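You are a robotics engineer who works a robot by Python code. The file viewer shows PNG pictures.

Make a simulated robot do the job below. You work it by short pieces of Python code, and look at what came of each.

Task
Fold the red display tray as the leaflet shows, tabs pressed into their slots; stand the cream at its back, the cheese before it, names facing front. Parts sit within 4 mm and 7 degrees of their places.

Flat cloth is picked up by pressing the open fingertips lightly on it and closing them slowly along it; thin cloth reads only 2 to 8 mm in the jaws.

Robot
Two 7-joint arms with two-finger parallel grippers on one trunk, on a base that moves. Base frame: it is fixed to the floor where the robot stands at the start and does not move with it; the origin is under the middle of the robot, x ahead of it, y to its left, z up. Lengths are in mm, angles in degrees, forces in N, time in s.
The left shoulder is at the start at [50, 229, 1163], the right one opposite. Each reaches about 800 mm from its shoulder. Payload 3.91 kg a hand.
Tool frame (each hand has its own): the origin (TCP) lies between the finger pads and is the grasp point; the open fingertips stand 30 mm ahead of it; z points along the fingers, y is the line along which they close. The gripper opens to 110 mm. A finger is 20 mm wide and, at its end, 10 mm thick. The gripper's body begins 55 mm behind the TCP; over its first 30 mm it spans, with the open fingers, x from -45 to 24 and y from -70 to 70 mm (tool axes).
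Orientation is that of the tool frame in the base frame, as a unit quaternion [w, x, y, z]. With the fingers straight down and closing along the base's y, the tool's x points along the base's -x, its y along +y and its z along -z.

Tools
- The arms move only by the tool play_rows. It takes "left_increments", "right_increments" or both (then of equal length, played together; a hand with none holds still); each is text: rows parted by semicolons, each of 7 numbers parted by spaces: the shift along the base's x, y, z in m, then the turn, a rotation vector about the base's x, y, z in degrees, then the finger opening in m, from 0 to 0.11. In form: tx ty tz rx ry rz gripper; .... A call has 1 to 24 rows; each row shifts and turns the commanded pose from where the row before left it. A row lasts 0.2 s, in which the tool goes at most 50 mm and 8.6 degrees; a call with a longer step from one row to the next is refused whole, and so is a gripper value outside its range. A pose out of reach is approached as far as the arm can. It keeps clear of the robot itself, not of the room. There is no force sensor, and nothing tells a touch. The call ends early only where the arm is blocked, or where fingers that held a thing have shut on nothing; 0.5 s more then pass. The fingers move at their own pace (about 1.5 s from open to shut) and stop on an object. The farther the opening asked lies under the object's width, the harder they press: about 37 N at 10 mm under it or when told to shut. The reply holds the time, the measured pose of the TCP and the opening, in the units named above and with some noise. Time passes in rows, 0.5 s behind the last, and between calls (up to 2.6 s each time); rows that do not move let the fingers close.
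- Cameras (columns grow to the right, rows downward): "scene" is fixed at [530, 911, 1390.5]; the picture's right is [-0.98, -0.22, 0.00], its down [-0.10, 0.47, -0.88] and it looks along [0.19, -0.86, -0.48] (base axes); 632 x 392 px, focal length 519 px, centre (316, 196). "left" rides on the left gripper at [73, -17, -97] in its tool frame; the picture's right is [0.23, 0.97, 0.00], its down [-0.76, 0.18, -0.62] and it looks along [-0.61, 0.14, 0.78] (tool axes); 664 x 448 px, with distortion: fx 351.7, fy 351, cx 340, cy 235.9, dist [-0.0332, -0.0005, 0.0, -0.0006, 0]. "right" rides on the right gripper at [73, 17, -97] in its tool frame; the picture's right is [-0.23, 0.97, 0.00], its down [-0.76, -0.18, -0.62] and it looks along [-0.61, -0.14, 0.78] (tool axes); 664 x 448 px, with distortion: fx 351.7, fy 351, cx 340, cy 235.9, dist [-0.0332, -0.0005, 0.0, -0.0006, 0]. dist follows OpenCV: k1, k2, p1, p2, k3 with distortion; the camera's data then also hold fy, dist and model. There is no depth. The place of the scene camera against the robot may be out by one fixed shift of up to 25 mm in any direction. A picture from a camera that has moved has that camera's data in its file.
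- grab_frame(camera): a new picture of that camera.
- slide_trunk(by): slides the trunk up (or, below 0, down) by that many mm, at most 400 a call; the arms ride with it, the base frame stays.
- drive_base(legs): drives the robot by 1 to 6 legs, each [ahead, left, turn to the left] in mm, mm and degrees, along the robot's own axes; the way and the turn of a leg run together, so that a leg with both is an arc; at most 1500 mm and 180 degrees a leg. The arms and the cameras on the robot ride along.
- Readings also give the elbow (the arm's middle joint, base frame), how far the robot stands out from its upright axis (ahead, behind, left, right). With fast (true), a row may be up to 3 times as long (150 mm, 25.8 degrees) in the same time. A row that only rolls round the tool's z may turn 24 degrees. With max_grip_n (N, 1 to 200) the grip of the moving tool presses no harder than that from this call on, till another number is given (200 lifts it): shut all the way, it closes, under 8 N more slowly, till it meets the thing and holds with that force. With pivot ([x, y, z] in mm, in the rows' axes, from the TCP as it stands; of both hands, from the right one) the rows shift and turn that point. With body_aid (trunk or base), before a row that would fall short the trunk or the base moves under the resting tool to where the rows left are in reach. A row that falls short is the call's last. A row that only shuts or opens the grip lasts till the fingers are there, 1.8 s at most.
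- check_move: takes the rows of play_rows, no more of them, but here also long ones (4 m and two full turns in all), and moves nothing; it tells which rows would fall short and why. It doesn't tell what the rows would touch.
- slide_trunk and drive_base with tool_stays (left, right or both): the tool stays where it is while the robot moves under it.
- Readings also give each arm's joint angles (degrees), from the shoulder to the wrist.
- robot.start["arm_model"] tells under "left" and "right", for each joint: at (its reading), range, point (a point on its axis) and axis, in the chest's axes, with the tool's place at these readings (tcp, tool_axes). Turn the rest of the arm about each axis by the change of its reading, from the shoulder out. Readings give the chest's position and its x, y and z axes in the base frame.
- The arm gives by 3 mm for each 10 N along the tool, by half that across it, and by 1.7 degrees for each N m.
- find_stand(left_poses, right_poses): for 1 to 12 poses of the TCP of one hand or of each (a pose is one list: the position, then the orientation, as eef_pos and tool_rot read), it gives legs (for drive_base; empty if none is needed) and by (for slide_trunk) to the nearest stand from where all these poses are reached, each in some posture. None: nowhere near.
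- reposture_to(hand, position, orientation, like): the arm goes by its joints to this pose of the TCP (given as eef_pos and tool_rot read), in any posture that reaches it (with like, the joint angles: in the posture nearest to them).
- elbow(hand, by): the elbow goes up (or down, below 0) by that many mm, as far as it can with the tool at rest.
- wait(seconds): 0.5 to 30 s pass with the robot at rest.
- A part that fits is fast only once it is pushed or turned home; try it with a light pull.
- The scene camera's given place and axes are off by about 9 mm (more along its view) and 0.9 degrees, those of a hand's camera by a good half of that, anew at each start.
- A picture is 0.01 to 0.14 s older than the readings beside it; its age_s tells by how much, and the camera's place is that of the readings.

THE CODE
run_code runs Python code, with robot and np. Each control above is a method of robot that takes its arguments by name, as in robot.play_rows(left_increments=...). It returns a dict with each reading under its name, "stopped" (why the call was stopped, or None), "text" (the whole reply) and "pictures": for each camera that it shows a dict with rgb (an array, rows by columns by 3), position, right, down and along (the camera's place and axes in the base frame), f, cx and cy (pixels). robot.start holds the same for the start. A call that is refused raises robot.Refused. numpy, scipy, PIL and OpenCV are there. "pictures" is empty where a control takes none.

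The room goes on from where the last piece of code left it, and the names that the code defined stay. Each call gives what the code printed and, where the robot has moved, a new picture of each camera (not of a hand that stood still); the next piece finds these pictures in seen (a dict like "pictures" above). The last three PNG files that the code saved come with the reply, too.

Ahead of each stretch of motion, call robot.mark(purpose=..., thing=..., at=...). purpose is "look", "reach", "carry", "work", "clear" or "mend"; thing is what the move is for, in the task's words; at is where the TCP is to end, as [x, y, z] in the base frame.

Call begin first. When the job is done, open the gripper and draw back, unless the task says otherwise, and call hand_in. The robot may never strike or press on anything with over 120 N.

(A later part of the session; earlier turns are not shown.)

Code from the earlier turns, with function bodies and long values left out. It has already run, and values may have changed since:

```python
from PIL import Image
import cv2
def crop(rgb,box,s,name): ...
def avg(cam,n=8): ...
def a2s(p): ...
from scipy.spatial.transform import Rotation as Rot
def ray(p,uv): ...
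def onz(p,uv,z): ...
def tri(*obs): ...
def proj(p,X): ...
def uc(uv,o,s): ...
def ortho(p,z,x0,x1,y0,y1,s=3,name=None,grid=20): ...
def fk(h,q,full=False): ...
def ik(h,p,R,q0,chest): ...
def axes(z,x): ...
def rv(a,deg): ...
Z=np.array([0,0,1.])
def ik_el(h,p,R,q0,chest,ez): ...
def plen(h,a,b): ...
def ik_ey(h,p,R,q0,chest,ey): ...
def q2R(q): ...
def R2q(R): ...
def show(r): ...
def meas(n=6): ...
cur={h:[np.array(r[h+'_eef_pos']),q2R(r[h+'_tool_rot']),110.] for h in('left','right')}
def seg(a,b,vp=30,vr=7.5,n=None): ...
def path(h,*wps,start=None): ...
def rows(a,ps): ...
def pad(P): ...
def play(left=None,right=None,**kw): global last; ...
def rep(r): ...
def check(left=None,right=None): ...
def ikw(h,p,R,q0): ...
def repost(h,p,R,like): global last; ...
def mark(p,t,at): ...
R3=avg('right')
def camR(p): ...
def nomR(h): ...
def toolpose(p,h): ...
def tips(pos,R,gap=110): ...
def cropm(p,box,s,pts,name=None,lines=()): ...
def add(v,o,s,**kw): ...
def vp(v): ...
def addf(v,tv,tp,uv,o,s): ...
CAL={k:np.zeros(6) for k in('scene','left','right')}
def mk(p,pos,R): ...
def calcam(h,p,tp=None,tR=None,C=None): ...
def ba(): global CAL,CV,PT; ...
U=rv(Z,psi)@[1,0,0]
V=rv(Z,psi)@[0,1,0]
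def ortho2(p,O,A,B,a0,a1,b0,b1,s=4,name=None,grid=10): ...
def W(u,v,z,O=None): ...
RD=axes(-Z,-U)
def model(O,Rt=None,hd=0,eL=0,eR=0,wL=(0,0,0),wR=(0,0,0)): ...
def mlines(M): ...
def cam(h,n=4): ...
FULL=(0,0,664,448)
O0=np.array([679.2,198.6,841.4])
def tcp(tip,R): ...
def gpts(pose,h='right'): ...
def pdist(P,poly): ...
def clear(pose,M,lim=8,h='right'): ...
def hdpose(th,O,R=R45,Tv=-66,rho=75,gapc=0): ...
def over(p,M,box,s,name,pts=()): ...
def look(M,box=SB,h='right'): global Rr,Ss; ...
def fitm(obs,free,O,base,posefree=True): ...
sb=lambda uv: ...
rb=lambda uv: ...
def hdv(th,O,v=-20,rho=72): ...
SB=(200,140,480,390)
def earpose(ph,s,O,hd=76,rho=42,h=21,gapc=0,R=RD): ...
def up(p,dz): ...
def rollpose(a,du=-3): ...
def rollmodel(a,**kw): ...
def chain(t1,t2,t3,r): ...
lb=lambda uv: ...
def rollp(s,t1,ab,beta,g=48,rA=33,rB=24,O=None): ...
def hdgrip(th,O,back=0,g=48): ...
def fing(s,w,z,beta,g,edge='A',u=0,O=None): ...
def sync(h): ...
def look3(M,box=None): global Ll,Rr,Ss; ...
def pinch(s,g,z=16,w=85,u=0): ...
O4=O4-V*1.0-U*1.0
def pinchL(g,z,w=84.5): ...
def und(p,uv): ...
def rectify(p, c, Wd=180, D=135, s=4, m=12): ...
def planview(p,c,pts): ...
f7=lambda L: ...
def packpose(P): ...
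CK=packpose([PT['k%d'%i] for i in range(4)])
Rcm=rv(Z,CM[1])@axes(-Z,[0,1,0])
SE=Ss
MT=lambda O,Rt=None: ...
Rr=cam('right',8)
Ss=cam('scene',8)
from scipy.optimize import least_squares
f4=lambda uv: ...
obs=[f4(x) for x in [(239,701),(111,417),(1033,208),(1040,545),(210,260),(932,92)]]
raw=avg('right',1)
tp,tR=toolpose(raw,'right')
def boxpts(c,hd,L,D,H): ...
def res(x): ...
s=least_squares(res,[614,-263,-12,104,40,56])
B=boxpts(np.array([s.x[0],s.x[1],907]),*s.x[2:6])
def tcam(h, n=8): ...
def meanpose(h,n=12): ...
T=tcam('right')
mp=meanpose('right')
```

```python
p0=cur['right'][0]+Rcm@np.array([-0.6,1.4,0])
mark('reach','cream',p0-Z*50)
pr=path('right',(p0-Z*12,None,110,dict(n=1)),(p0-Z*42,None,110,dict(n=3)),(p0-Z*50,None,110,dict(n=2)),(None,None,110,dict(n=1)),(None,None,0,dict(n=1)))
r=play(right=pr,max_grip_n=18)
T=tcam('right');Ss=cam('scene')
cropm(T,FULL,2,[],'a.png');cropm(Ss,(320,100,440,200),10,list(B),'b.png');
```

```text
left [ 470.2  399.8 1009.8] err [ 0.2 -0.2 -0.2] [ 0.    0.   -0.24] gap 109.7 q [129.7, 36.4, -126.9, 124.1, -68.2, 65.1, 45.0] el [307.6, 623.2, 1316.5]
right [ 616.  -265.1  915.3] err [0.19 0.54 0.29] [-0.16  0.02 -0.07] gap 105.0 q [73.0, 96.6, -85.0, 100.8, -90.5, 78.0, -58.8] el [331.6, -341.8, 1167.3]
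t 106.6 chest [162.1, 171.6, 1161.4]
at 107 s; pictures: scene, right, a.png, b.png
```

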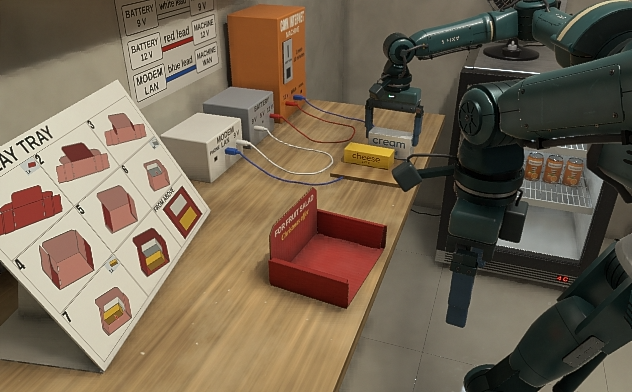

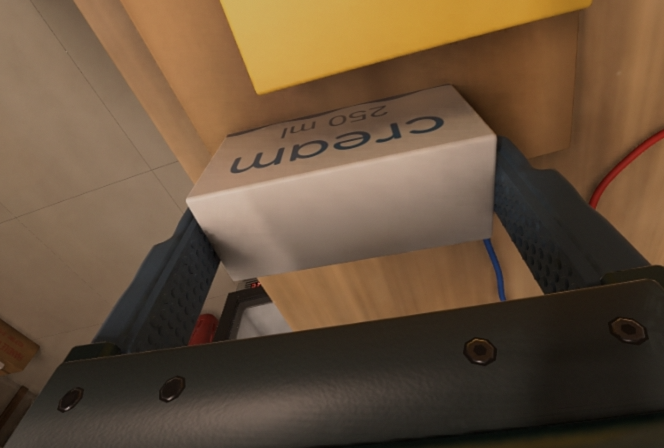

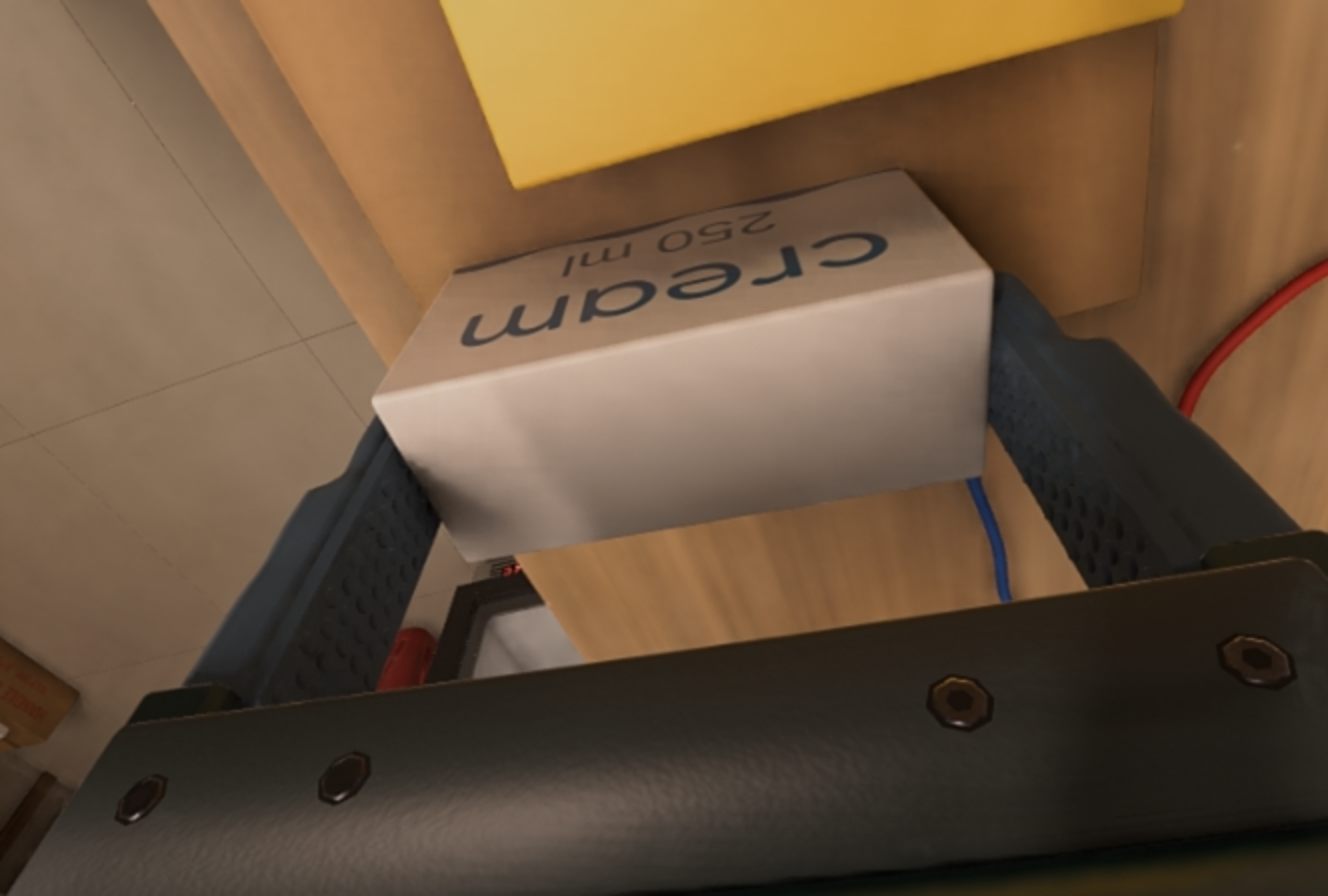

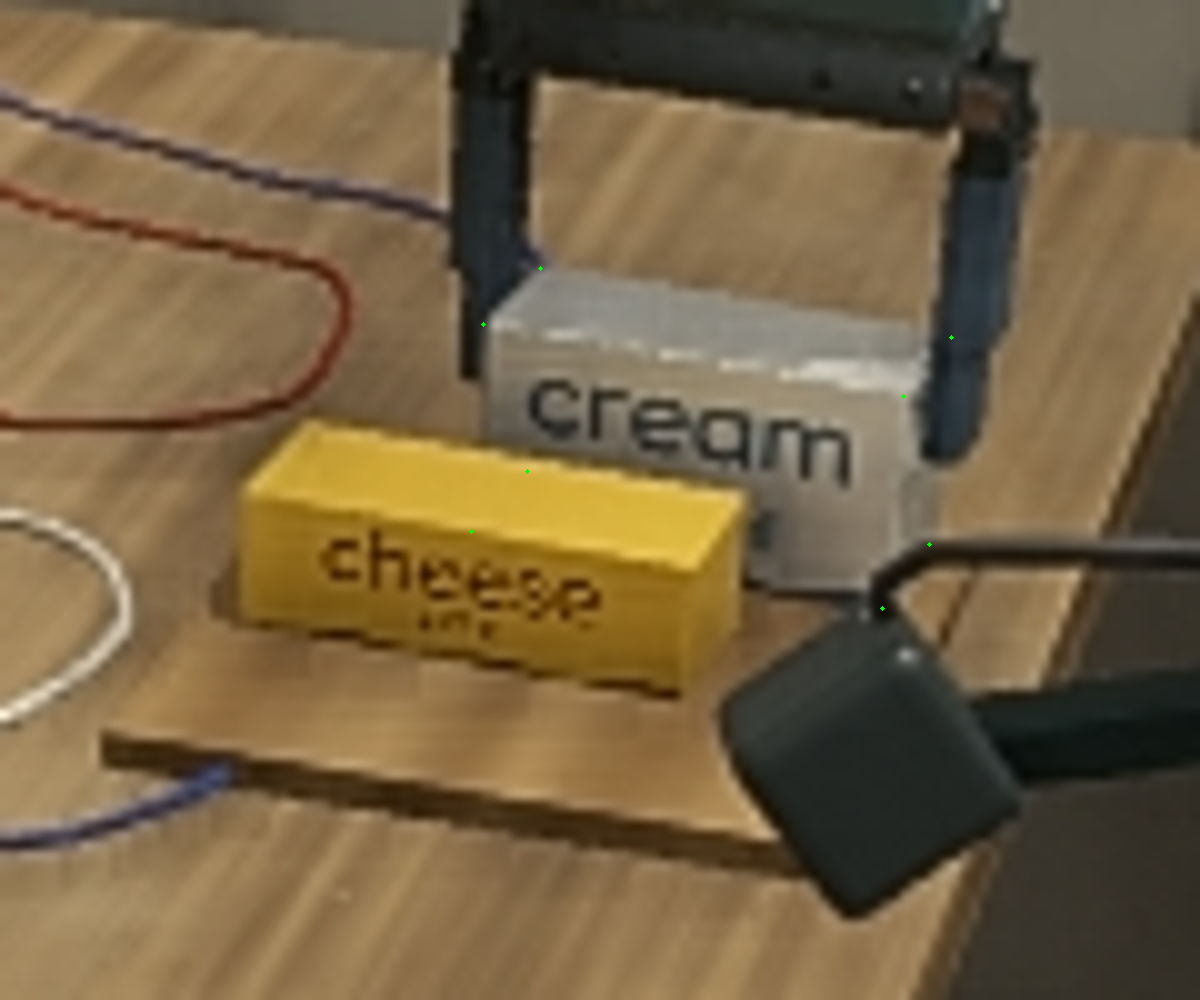

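```python
T0c=T
ob2=[rb(x) for x in [(467,562),(372,401),(993,269),(984,476),(453,270),(902,168)]]
def tbox(x,L):
    # tool-frame box: centre x,y, top z, yaw, D, H
    c=np.array([x[0],x[1],x[2]]);R=rv([0,0,1],x[3]);D,H=x[4:6]
    Tt=[c+R@np.array([sx*D/2,sy*L/2,0]) for sx,sy in[(-1,-1),(1,-1),(1,1),(-1,1)]]
    return np.array(Tt+[t+np.array([0,0,H]) for t in Tt])
for L in (103.6,104.5,105):
    s2=least_squares(lambda x:(proj(T,tbox(x,L)[[0,1,2,3,5,6]])-np.array(ob2)).ravel(),[0,0,7,0,41,55]);print(L,s2.x,s2.fun)
# cheese corners seen now
Rg=calcam('right',avg('right',1),cur['right'][0],cur['right'][1])
print('k0',onz(Rg,rb((516,190)),884.4),'k3',onz(Rg,rb((1183,13)),884.4),PT['k0'],PT['k3'])
Ot=O4+0.5*V+0.5*U
pg=cur['right'][0].copy()
def smooth(pts,n):
    from scipy.interpolate import splprep,splev
    P=np.array(pts,float)
    for i in range(3):
        Q=[P[0]]
        for a,b in zip(P[:-1],P[1:]): Q+=[a*.75+b*.25,a*.25+b*.75]
        Q.append(P[-1]);P=np.array(Q)
    d=np.r_[0,np.cumsum(np.linalg.norm(np.diff(P,axis=0),axis=1))]
    t=np.linspace(0,1,n+1)[1:];e=.45*t+.55*(3*t*t-2*t**3)
    return np.stack([np.interp(e*d[-1],d,P[:,k]) for k in range(3)],1)
hov=W(27,0,0,Ot);hov[2]=pg[2]-9+28
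up=pg+Z*75;ov=hov.copy();ov[2]=up[2]+5;ov=ov-U*8
PP=smooth([pg,up,up+(ov-up)*.15,up+(ov-up)*.85,ov,hov],22)
def slerp(Ra,Rb,t): return Rot.from_rotvec(Rot.from_matrix(Rb@Ra.T).as_rotvec()*t).as_matrix()@Ra
tt=np.clip((np.arange(1,23)-3)/13,0,1)
pr=[[p,slerp(Rcm,RD,t),0] for p,t in zip(PP,tt)]
for q,t in zip(pr,tt):
    Bx=q[0]+tbox(s2.x,105)@q[1].T;uv_=np.array([(Bx-Ot)@U,(Bx-Ot)@V])
    print(q[0],round(t,2),'bottom',round(Bx[:,2].min(),1),'u',uv_[0].min().round(),uv_[0].max().round(),'v',uv_[1].min().round(),uv_[1].max().round())
check(right=pr)
```

```text
103.6 [ 1.04  0.34  7.41  0.04 41.08 55.96] [ 0.44  0.26 -0.58 -0.63  0.06  0.66 -0.03 -0.43  0.24  0.42 -0.03 -0.32]
104.5 [ 0.42  0.21  8.29  0.04 41.43 56.45] [ 0.44  0.26 -0.58 -0.63  0.06  0.66 -0.03 -0.43  0.24  0.42 -0.03 -0.32]
105 [ 0.07  0.14  8.78  0.04 41.63 56.72] [ 0.44  0.26 -0.58 -0.63  0.06  0.66 -0.03 -0.43  0.24  0.42 -0.03 -0.32]
k0 [ 604.55 -218.78  884.4 ] k3 [ 711.63 -238.86  884.4 ] [ 602.92 -218.77  884.45] [ 710.42 -238.22  884.45]
[ 615.81 -265.64  928.8 ] 0.0 bottom 863.3 u -6.0 99.0 v -490.0 -448.0
[ 615.81 -265.64  946.2 ] 0.0 bottom 880.7 u -6.0 99.0 v -490.0 -448.0
[ 616.05 -264.15  966.7 ] 0.0 bottom 901.2 u -6.0 99.0 v -489.0 -446.0
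[ 618.16 -251.24  985.41] 0.08 bottom 919.9 u -9.0 101.0 v -482.0 -427.0
[ 622.2  -226.43  990.43] 0.15 bottom 924.9 u -12.0 100.0 v -463.0 -396.0
[ 626.74 -198.6   990.73] 0.23 bottom 925.2 u -14.0 99.0 v -440.0 -363.0
[ 631.56 -169.    991.05] 0.31 bottom 925.5 u -15.0 97.0 v -414.0 -328.0
[ 636.62 -137.98  991.38] 0.38 bottom 925.9 u -16.0 94.0 v -387.0 -293.0
[ 641.85 -105.89  991.73] 0.46 bottom 926.2 u -16.0 90.0 v -358.0 -257.0
[647.19 -73.09 992.08] 0.54 bottom 926.6 u -15.0 85.0 v -327.0 -221.0
[652.6  -39.93 992.44] 0.62 bottom 926.9 u -14.0 80.0 v -296.0 -186.0
[658.    -6.77 992.8 ] 0.69 bottom 927.3 u -12.0 74.0 v -263.0 -151.0
[663.35  26.03 993.15] 0.77 bottom 927.7 u -9.0 67.0 v -230.0 -118.0
[668.58  58.12 993.5 ] 0.85 bottom 928.0 u -5.0 60.0 v -198.0 -86.0
[673.63  89.14 993.83] 0.92 bottom 928.3 u -2.0 52.0 v -165.0 -56.0
[678.46 118.74 994.15] 1.0 bottom 928.6 u 3.0 45.0 v -133.0 -28.0
[682.99 146.57 994.45] 1.0 bottom 928.9 u 1.0 43.0 v -105.0 0.0
[687.25 172.23 994.17] 1.0 bottom 928.7 u -0.0 41.0 v -79.0 26.0
[691.86 192.23 984.18] 1.0 bottom 918.7 u -0.0 42.0 v -58.0 47.0
[695.26 197.36 964.94] 1.0 bottom 899.4 u 2.0 44.0 v -52.0 53.0
[697.47 196.87 947.69] 1.0 bottom 882.2 u 4.0 46.0 v -52.0 53.0
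[699.22 196.48 934.01] 1.0 bottom 868.5 u 6.0 48.0 v -52.0 53.0
every row is in reach
at 107 s; pictures: scene
```

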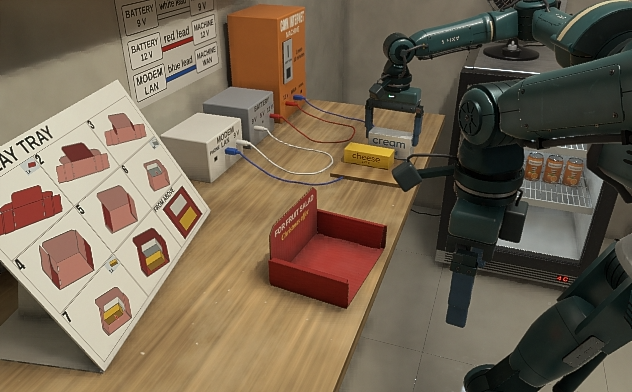

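```python
CRM=tbox(s2.x,105)
hov=W(29,0,0,Ot);hov[2]=908.2+22
ov=W(12,0,0,Ot);ov[2]=up[2]
PP=smooth([pg,up,up+(ov-up)*.15,up+(ov-up)*.85,ov,hov],22)
tt=np.clip((np.arange(1,23)-3)/12,0,1)
pr=[[p,slerp(Rcm,RD,t),0] for p,t in zip(PP,tt)]
for q,t in list(zip(pr,tt))[11:]:
    Bx=q[0]+CRM@q[1].T;uv_=np.array([(Bx-Ot)@U,(Bx-Ot)@V])
    print(q[0],round(t,2),'bottom',round(Bx[:,2].min(),1),'u',uv_[0].min().round(),uv_[0].max().round(),'v',uv_[1].min().round(),uv_[1].max().round())
fin=W(32.5,0,0,Ot);fin[2]=908
mark('carry','cream',fin)
r=play(right=pr)
Rr=calcam('right',avg('right',8),cur['right'][0],cur['right'][1]);Ss=cam('scene',8);Ll=cam('left',8)
cropm(Rr,FULL,2,list(cur['right'][0]+CRM@RD.T),'a.png');cropm(Ss,SB,5,list(cur['right'][0]+CRM@RD.T),'b.png');cropm(Ll,FULL,2,[],'c.png');
```

```text
[654.25  -5.54 990.01] 0.75 bottom 924.5 u -12.0 66.0 v -263.0 -150.0
[659.11  27.38 990.01] 0.83 bottom 924.5 u -9.0 58.0 v -230.0 -118.0
[663.87  59.59 990.01] 0.92 bottom 924.5 u -5.0 50.0 v -196.0 -86.0
[668.47  90.74 990.01] 1.0 bottom 924.5 u -1.0 41.0 v -162.0 -57.0
[672.86 120.45 990.01] 1.0 bottom 924.5 u -3.0 39.0 v -132.0 -27.0
[676.99 148.38 990.01] 1.0 bottom 924.5 u -5.0 37.0 v -104.0 1.0
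[680.97 174.11 989.4 ] 1.0 bottom 923.9 u -7.0 35.0 v -78.0 27.0
[686.8  193.63 979.1 ] 1.0 bottom 913.6 u -5.0 36.0 v -58.0 47.0
[692.84 197.9  960.25] 1.0 bottom 894.7 u -0.0 41.0 v -52.0 53.0
[697.48 196.86 943.49] 1.0 bottom 878.0 u 4.0 46.0 v -52.0 53.0
[701.17 196.04 930.2 ] 1.0 bottom 864.7 u 8.0 50.0 v -52.0 53.0
left [ 470.4  399.8 1009.6] err [ 0.4 -0.2 -0.4] [ 0.    0.   -0.24] gap 109.7 q [129.8, 36.4, -126.8, 124.1, -68.1, 65.3, 45.0] el [307.6, 623.2, 1316.5]
right [702.2 196.4 930.5] err [1.03 0.36 0.3 ] [-0.04 -0.34 -0.12] gap 104.9 q [81.3, 25.3, -84.0, 79.6, -98.5, 90.7, -98.7] el [569.3, -75.5, 1118.1]
t 111.4 chest [161.2, 171.9, 1160.2]
at 111 s; pictures: scene, right, a.png, b.png, c.png
```

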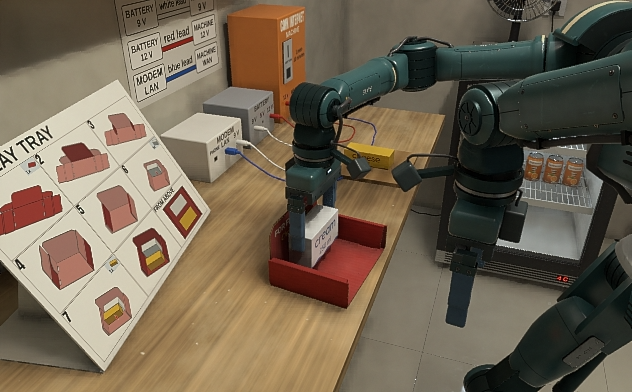

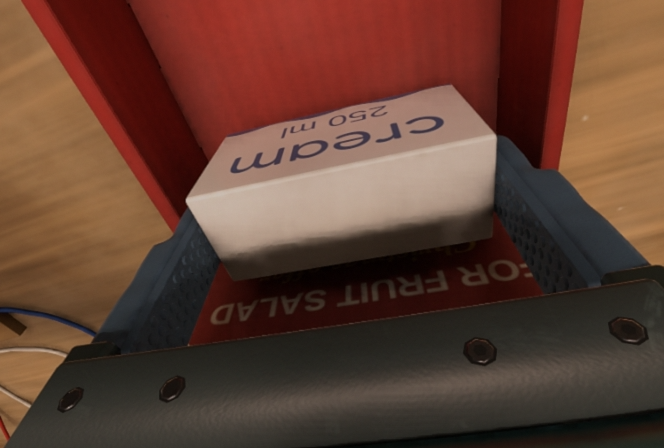

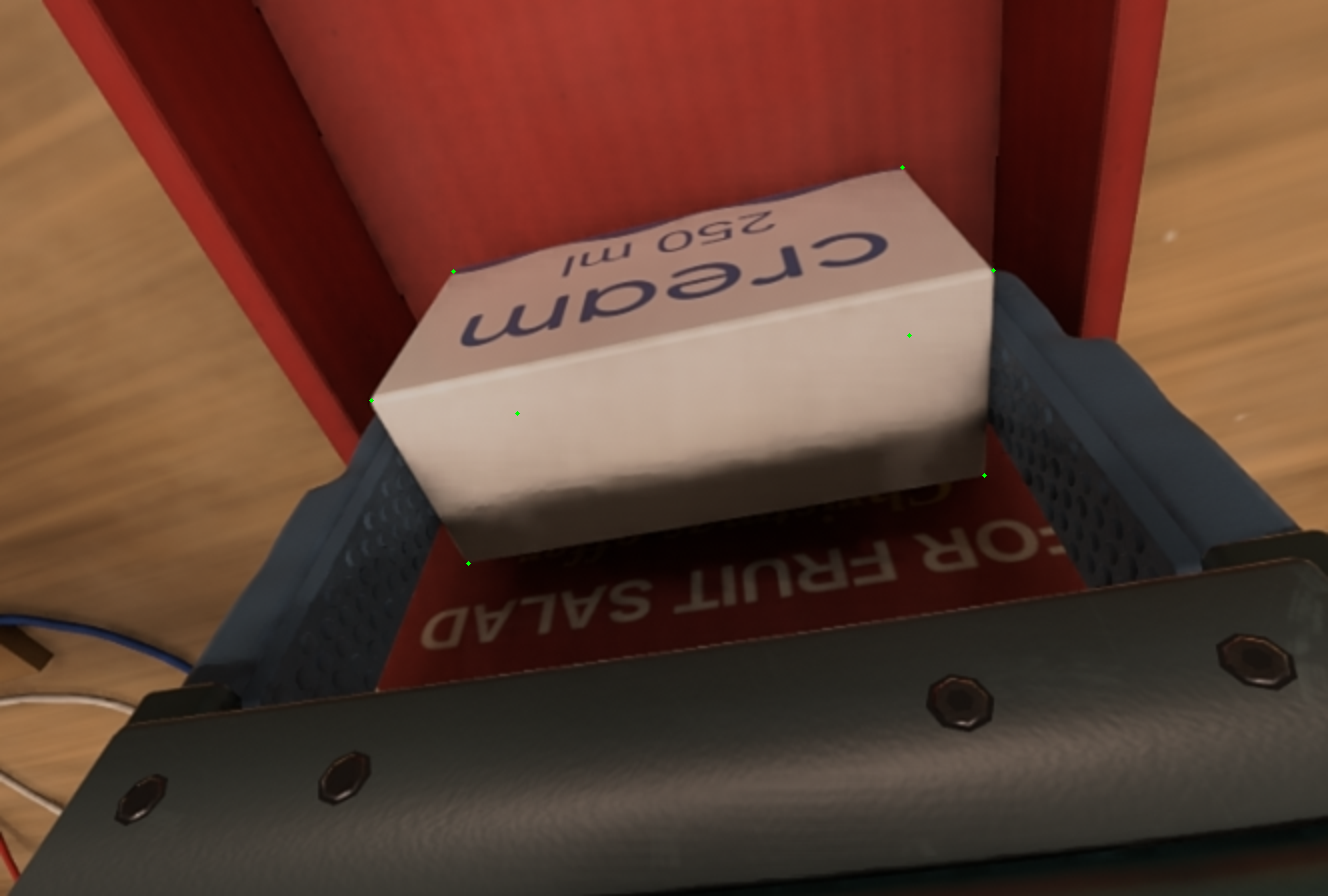

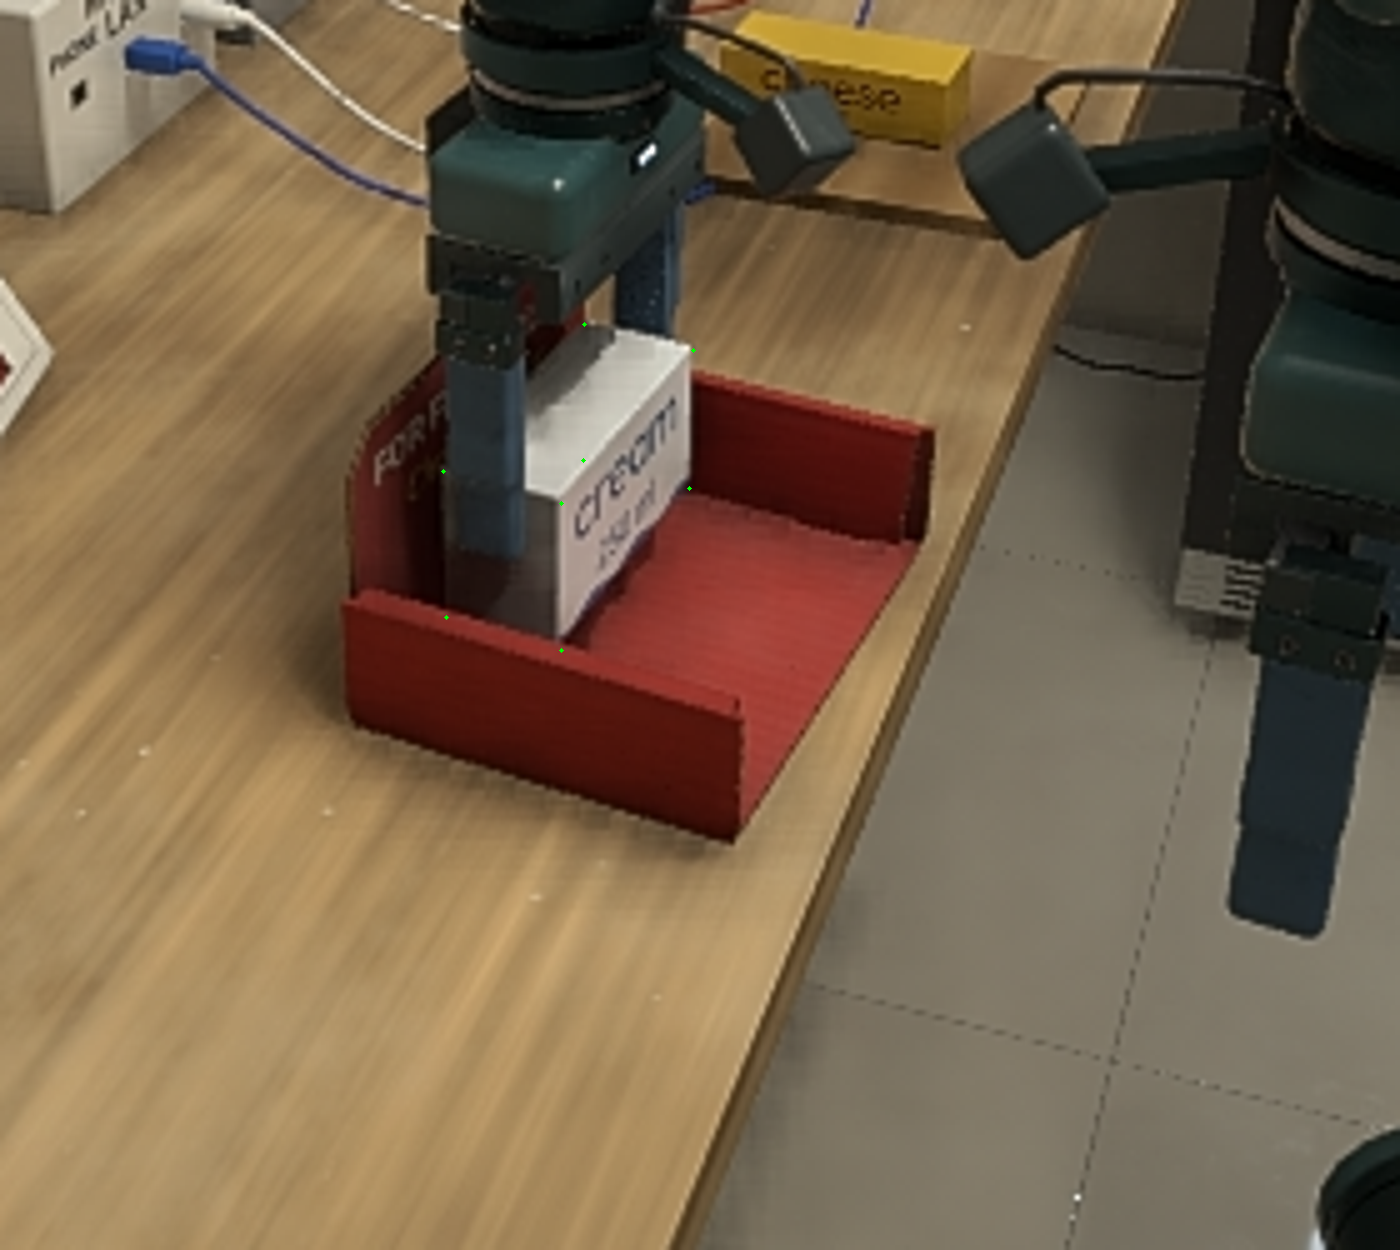

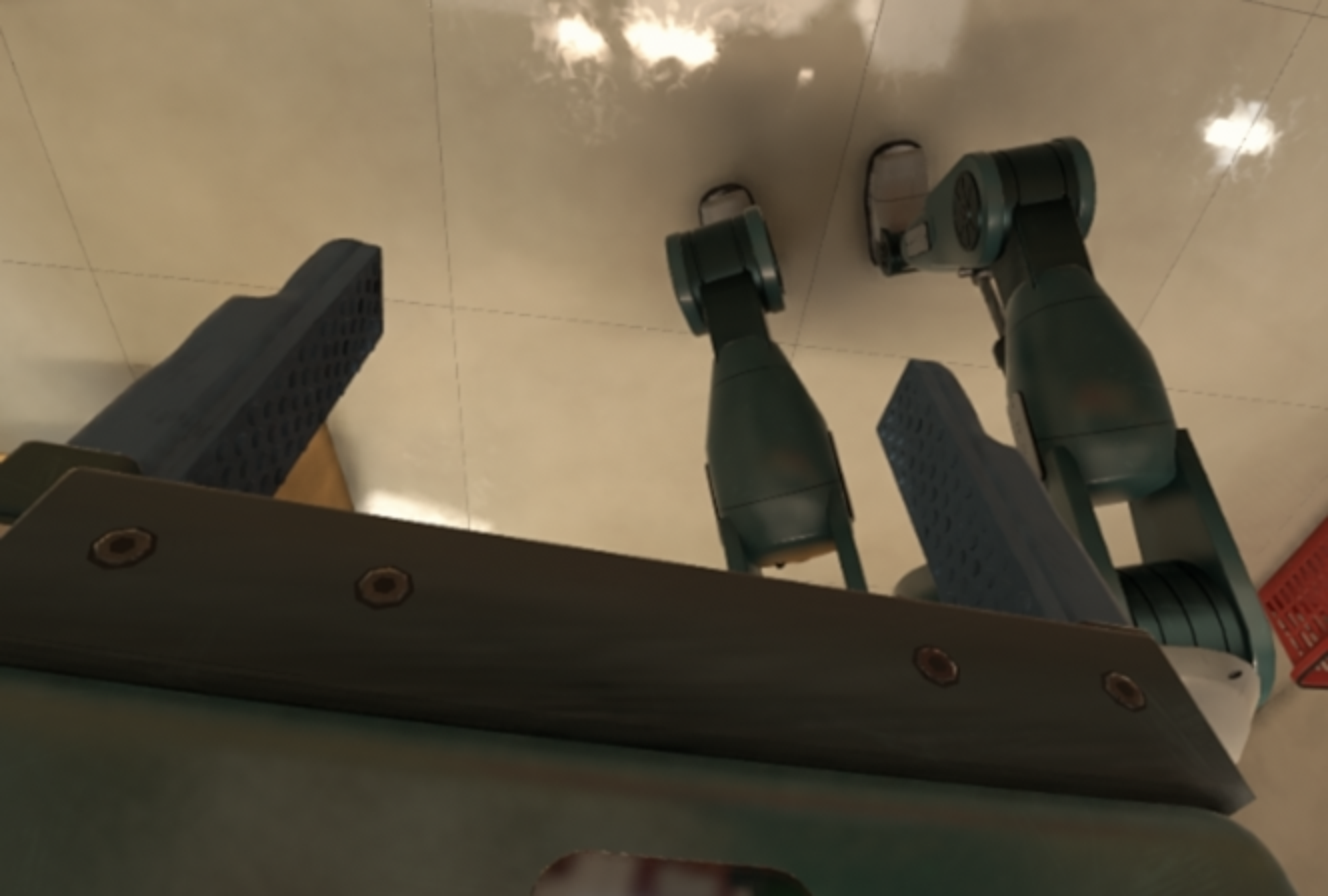

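```python
over(Rr,MT(Ot),FULL,2,'a.png')
def tf(X,O=None):
    d=np.array(X)-(Ot if O is None else O);return np.array([d@U,d@V,d[2]])
for uv in [(258,8),(321,133),(404,295),(416,320),(1002,3),(998,155),(994,255)]: print('floor',uv,tf(onz(Rr,rb(uv),842.7)))
for uv in [(43,1),(347,462),(90,1),(358,435),(1167,1),(1118,340),(1116,1),(1081,335)]: print('top',uv,tf(onz(Rr,rb(uv),891)))
def enh(p,box,s,name,g=0.6):
    im=Image.fromarray(p['rgb']).crop(box).resize(((box[2]-box[0])*s,(box[3]-box[1])*s),Image.BICUBIC)
    Image.fromarray((255*(np.array(im)/255.)**g).astype(np.uint8)).save(name)
enh(Rr,(100,0,260,170),6,'b.png');enh(Rr,(440,0,600,170),6,'c.png')
for k in ['sLB','sLF','sRB','sRF']: print(k,tf(PT[k],O0))
```

```text
floor (258, 8) [-51.82 -78.7    1.3 ]
floor (321, 133) [-24.88 -78.5    1.3 ]
floor (404, 295) [ 18.56 -78.03   1.3 ]
floor (416, 320) [ 26.34 -78.2    1.3 ]
floor (1002, 3) [-15.28  80.97   1.3 ]
floor (998, 155) [17.47 81.11  1.3 ]
floor (994, 255) [43.57 81.03  1.3 ]
top (43, 1) [-59.95 -87.93  49.6 ]
top (347, 462) [ 38.39 -86.83  49.6 ]
top (90, 1) [-57.84 -80.22  49.6 ]
top (358, 435) [ 31.69 -80.13  49.6 ]
top (1167, 1) [-17.75  90.14  49.6 ]
top (1118, 340) [45.52 90.69 49.6 ]
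top (1116, 1) [-19.42  81.86  49.6 ]
top (1081, 335) [42.51 82.64 49.6 ]
sLB [35.26 82.5   1.22]
sLF [-35.1   81.95   1.17]
sRB [ 34.97 -82.21   1.19]
sRF [-35.11 -82.18   1.18]
at 111 s; pictures: a.png, b.png, c.png
```

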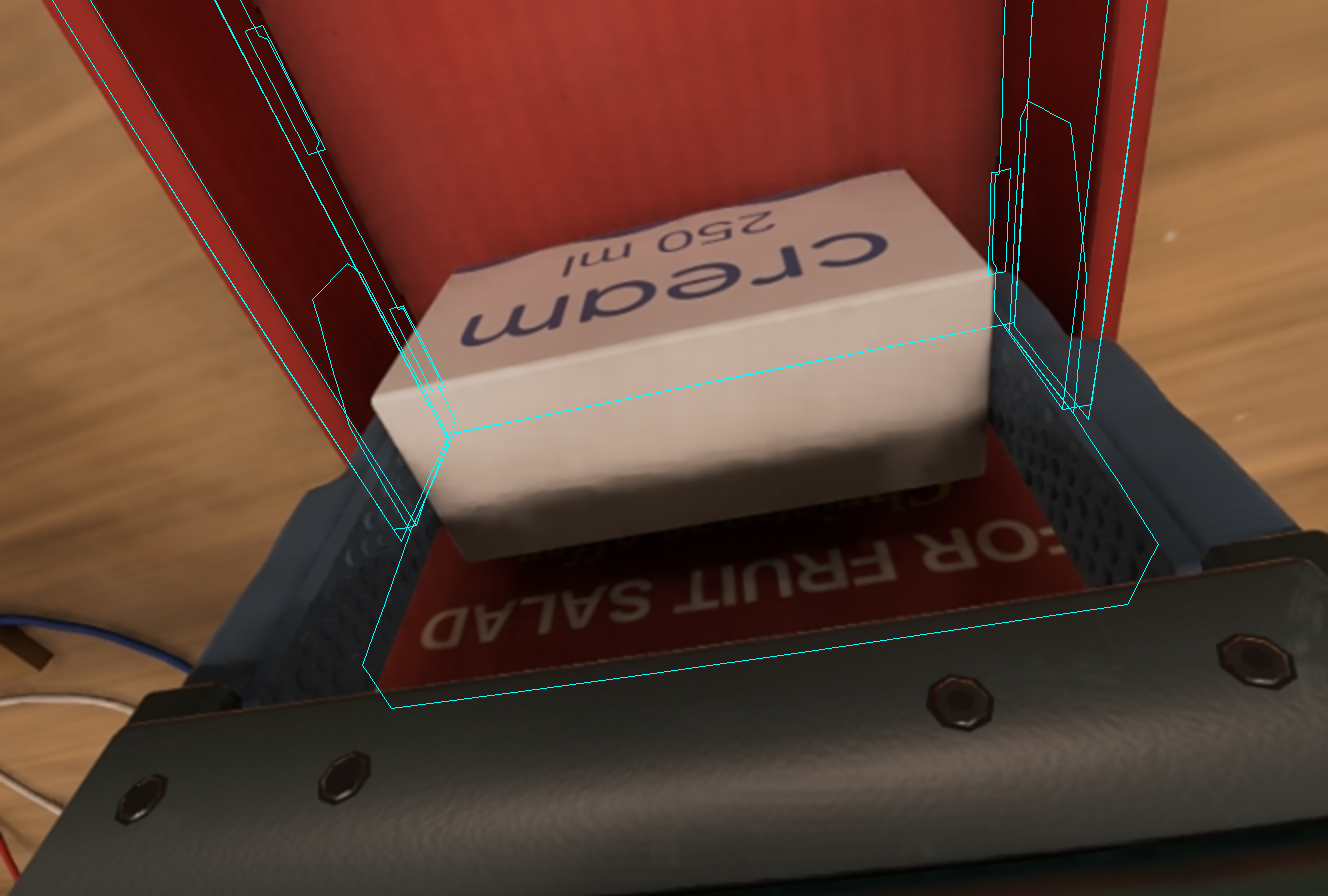

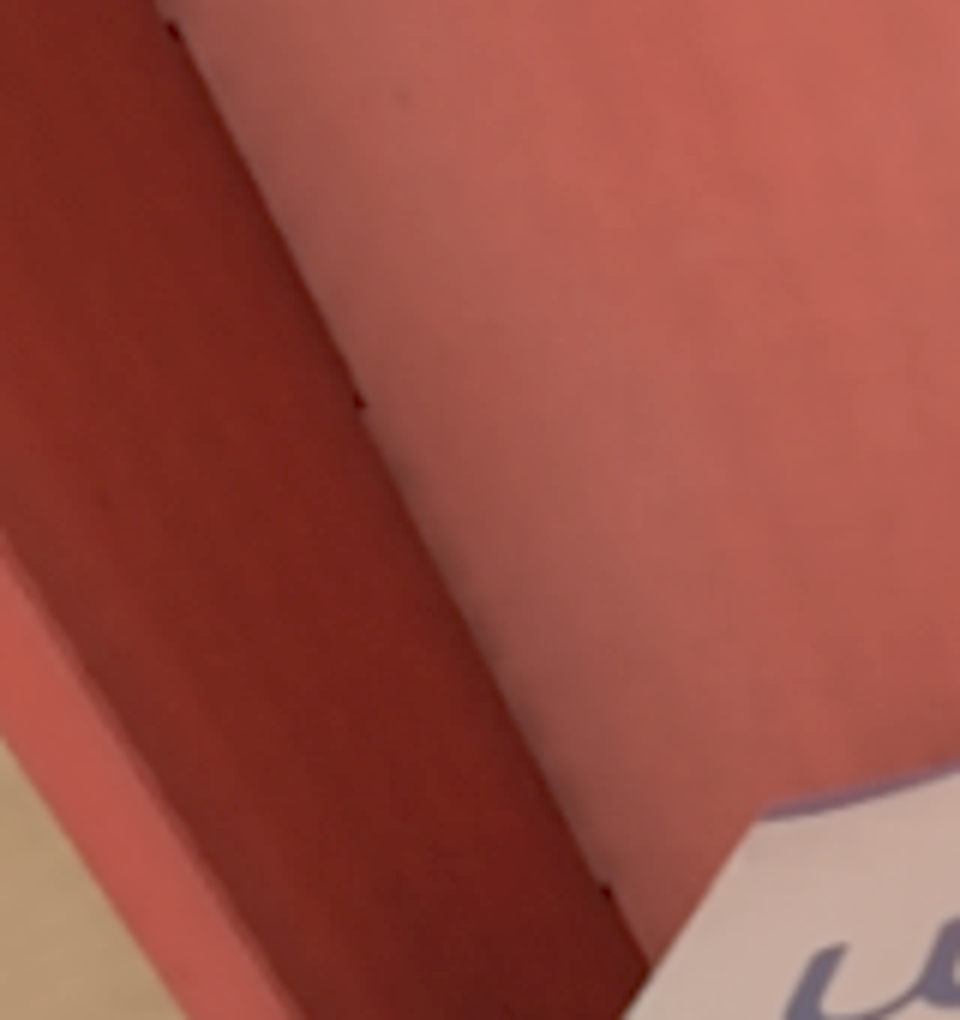

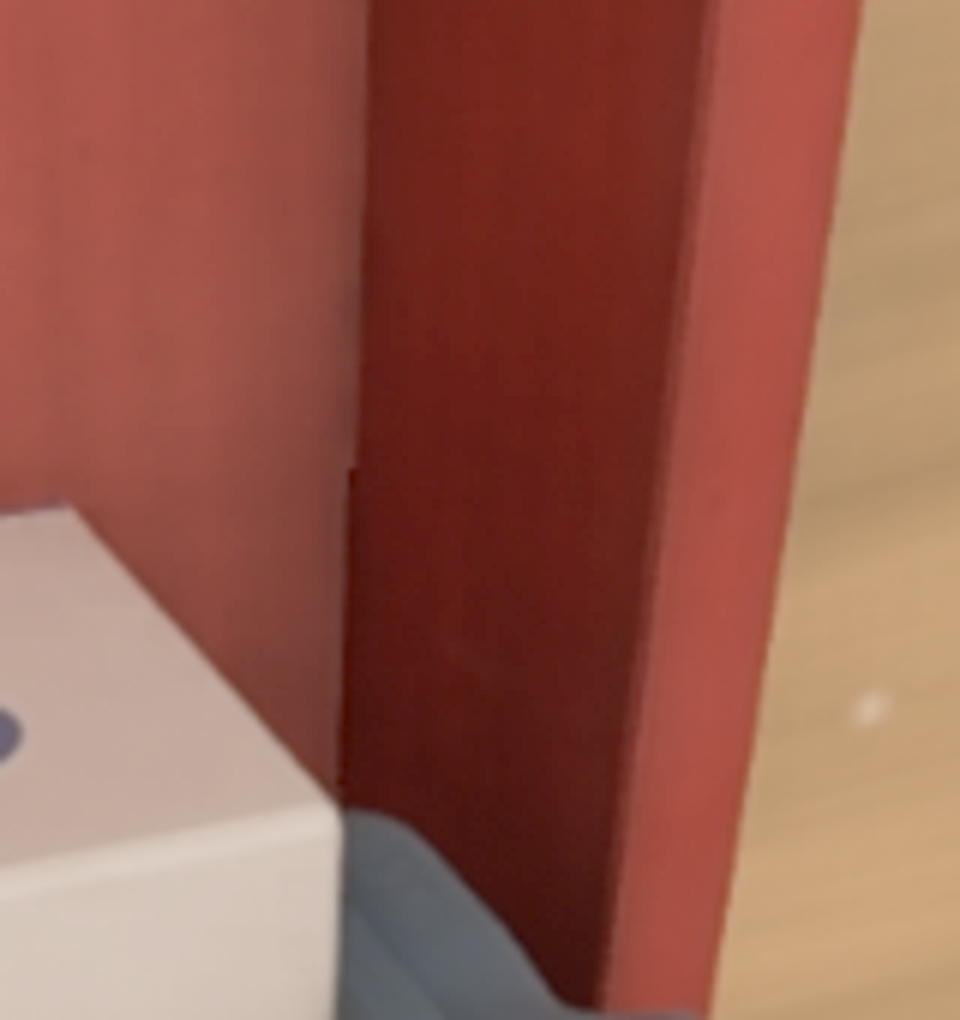

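```python
pics={k:v for k,v in globals().items() if isinstance(v,dict) and 'rgb' in v}
lp=(PT['ph'])
for k,p in pics.items():
    d=lp-np.array(p['position']);a=d@np.array(p['along'])/np.linalg.norm(d)
    print(k,np.round(p['position']),round(a,2),round(np.linalg.norm(d)),proj(p,lp).round() if a>.5 else '')
import glob
print(glob.glob('*.png'))
```

```text
S0 [ 530.  911. 1390.] 0.98 1188 [212. 168.]
L0 [ 302.  162. 1211.] 0.81 789 [136. 387.]
R0 [ 165. -398. 1218.] 0.75 945 [587. 410.]
S1 [ 530.  911. 1390.] 0.98 1188 [212. 168.]
L1 [443. 308. 944.] 0.94 661 [280. 121.]
R1 [ 422. -173. 1217.] 0.92 662 [393. 373.]
S2 [ 530.  911. 1390.] 0.98 1188 [212. 168.]
R2 [ 546.  182. 1166.] 0.92 575 [316. 382.]
S3 [ 530.  911. 1390.] 0.98 1188 [212. 168.]
R3 [ 584.  -98. 1086.] 0.94 449 [220. 188.]
R4 [638. 221. 987.] 0.76 461 [234. 513.]
S4 [ 541.  904. 1369.] 0.98 1168 [214. 158.]
L4 [466. 320. 829.] 0.97 649 [337. 146.]
R4r [637. 224. 992.] 0.76 465 [235. 506.]
L4r [470. 320. 823.] 0.97 647 [342. 150.]
Rr [ 633.  227. 1025.] 0.8 477 [242. 473.]
Ss [ 541.  911. 1372.] 0.98 1175 [215. 158.]
Ll [ 546.  396. 1114.] -0.14 675 
R5 [ 653.    6. 1012.] 0.8 362 [334. 497.]
R6 [ 475.  -36. 1070.] 0.8 543 [495. 439.]
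L7 [ 433.  183. 1001.] 0.9 616 [392.  71.]
LP [ 766.  284. 1027.] -0.06 434 
RP [ 585.  148. 1016.] 0.81 471 [324. 487.]
SE [ 541.  911. 1372.] 0.98 1175 [215. 158.]
raw [ 646. -195. 1061.] -0.07 403 
T [ 73.  15. -95.] 0.17 1345 
T0c [ 73.  15. -95.] 0.17 1345 
Rg [ 646. -197. 1010.] -0.19 384 
['a.png', 'c.png', 'b.png']
at 111 s; pictures: none, as the robot has not moved
```

```python
cropm(R3,FULL,2,[],'a.png');
c_=proj(R3,lp).round().astype(int)
cropm(R3,(int(c_[0])-70,int(c_[1])-60,int(c_[0])+70,int(c_[1])+60),8,[],'b.png');
cropm(SE,(155,178,210,245),16,[],'c.png');
```

```text
at 111 s; pictures: a.png, b.png, c.png
```

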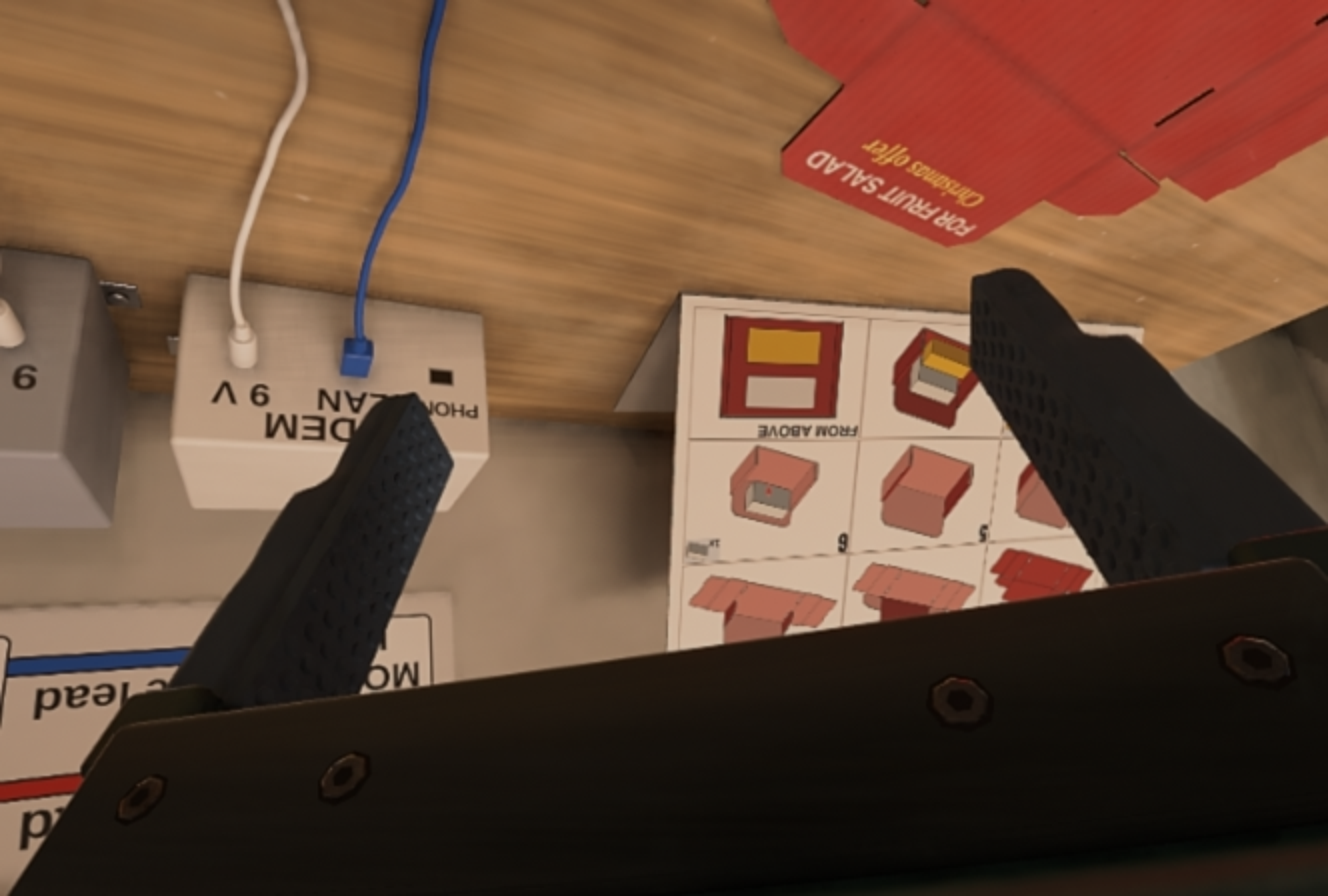

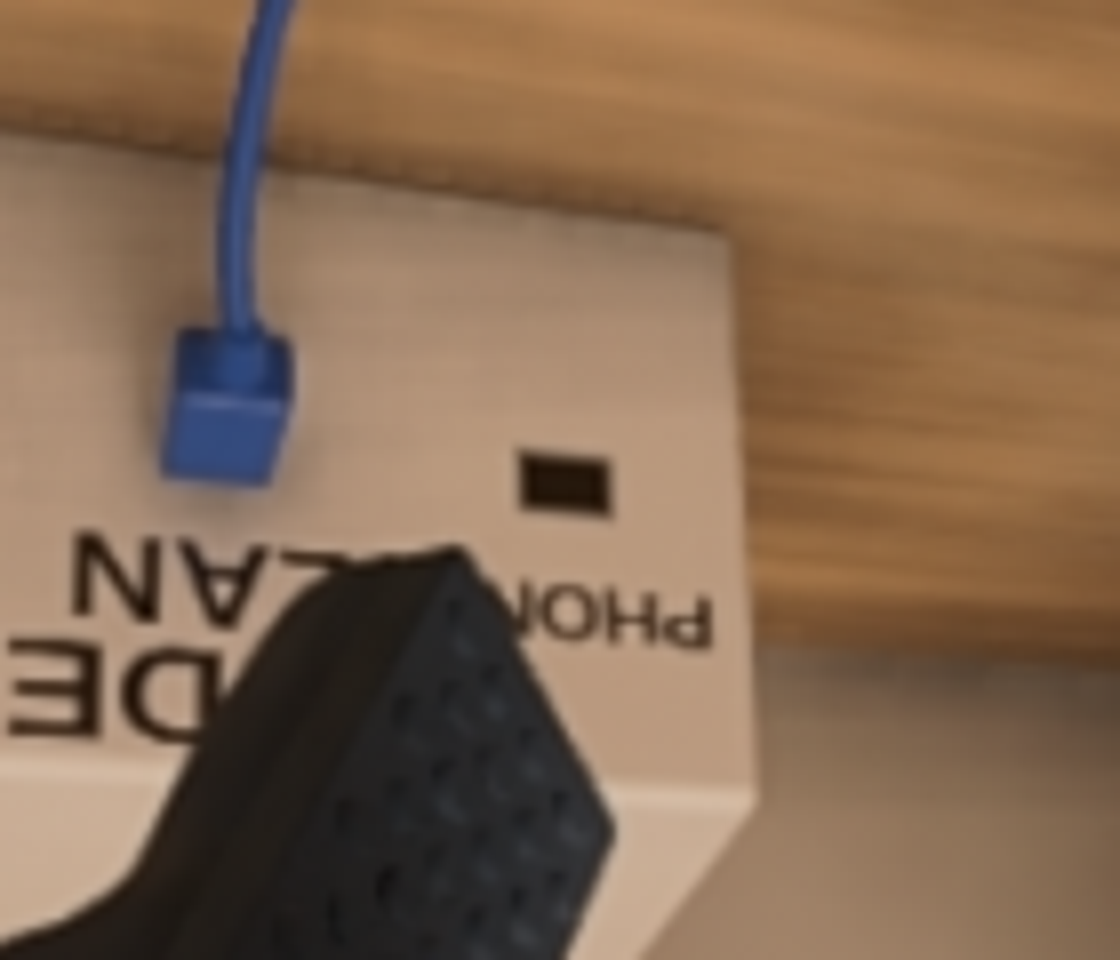

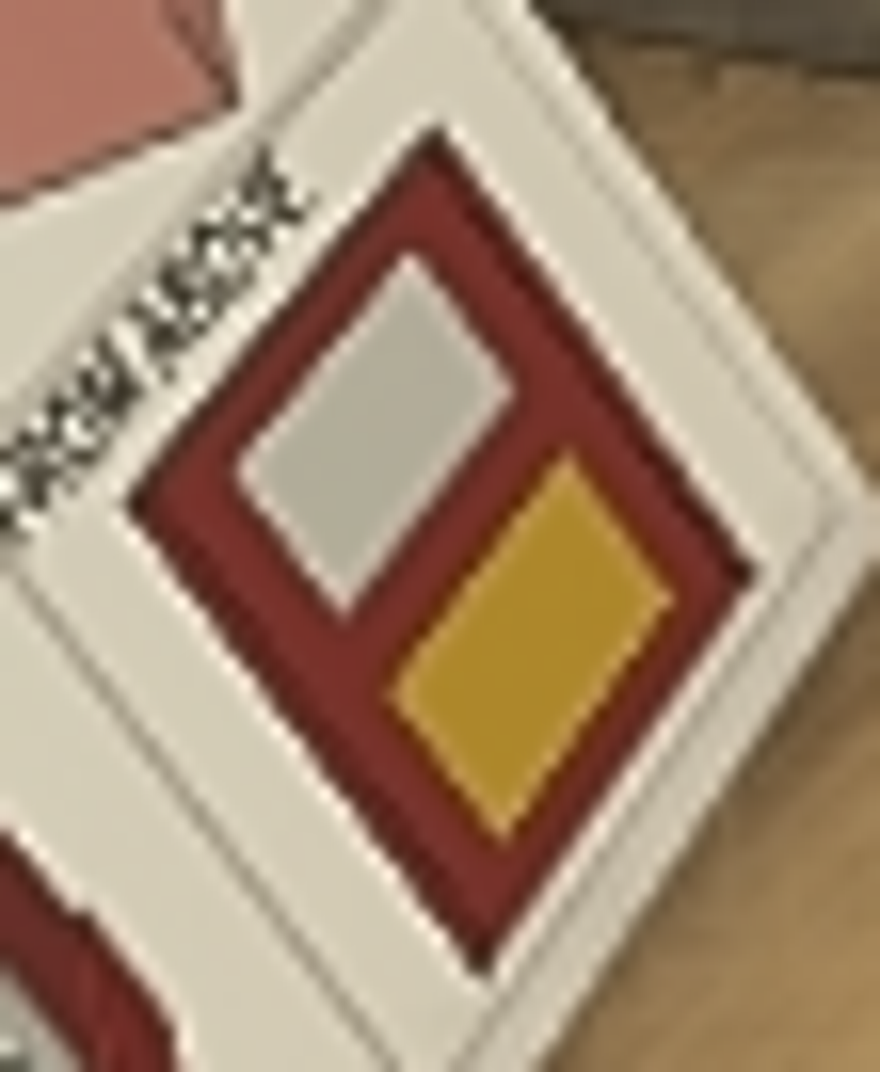

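```python
src=np.float32([rb(x) for x in [(725,314.5),(843.5,321.5),(836,417.5),(719,417.5)]])
S_=5;m=20
dst=np.float32([(m,m),(m+180,m),(m+180,m+135.6),(m,m+135.6)])*S_
Hh=cv2.getPerspectiveTransform(src,dst)
im=cv2.warpPerspective(R3['rgb'],Hh,(220*S_,176*S_),flags=cv2.INTER_CUBIC)
Image.fromarray(im).save('a.png')
lin=(im/255.)**2.2
def edges(prof):
    g=np.abs(np.gradient(prof));from scipy.signal import find_peaks
    pk,_=find_peaks(g,height=g.max()*.15,distance=20)
    return np.array([np.sum(np.arange(k-14,k+15)*g[k-14:k+15])/g[k-14:k+15].sum() for k in pk if 14<=k<len(g)-15])/S_
for nm,I in(('lin',lin),('gam',im/255.)):
    print(nm,'u',edges(I[:,(m+60)*S_:(m+120)*S_,1].mean(1))-m-67.8)
    print(nm,'v cheese',edges(I[(m+25)*S_:(m+50)*S_,:,1].mean(0))-m-90)
    print(nm,'v cream',edges(I[(m+90)*S_:(m+112)*S_,:,1].mean(0))-m-90)
    print(nm,'u wall',edges(I[:,(m+3)*S_:(m+8)*S_,1].mean(1))-m-67.8)
```

```text
lin u [-77.12 -73.39 -67.91 -51.39  -7.99  12.77  53.02  69.29  77.9   81.8 ]
lin v cheese [-91.79 -54.35  52.8   90.67]
lin v cream [-90.94 -51.92  50.1   90.1 ]
lin u wall [-77.32 -73.61 -67.72  68.71  72.69]
gam u [-73.49 -66.91 -51.8   -7.32  11.99  53.52  68.45  78.33  81.73]
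gam v cheese [-91.2  -78.48 -54.89  53.53  89.78]
gam v cream [-90.03 -83.53 -79.12 -52.73  51.37  85.69  88.88]
gam u wall [-77.24 -67.15  65.08  68.09]
at 111 s; pictures: a.png
```

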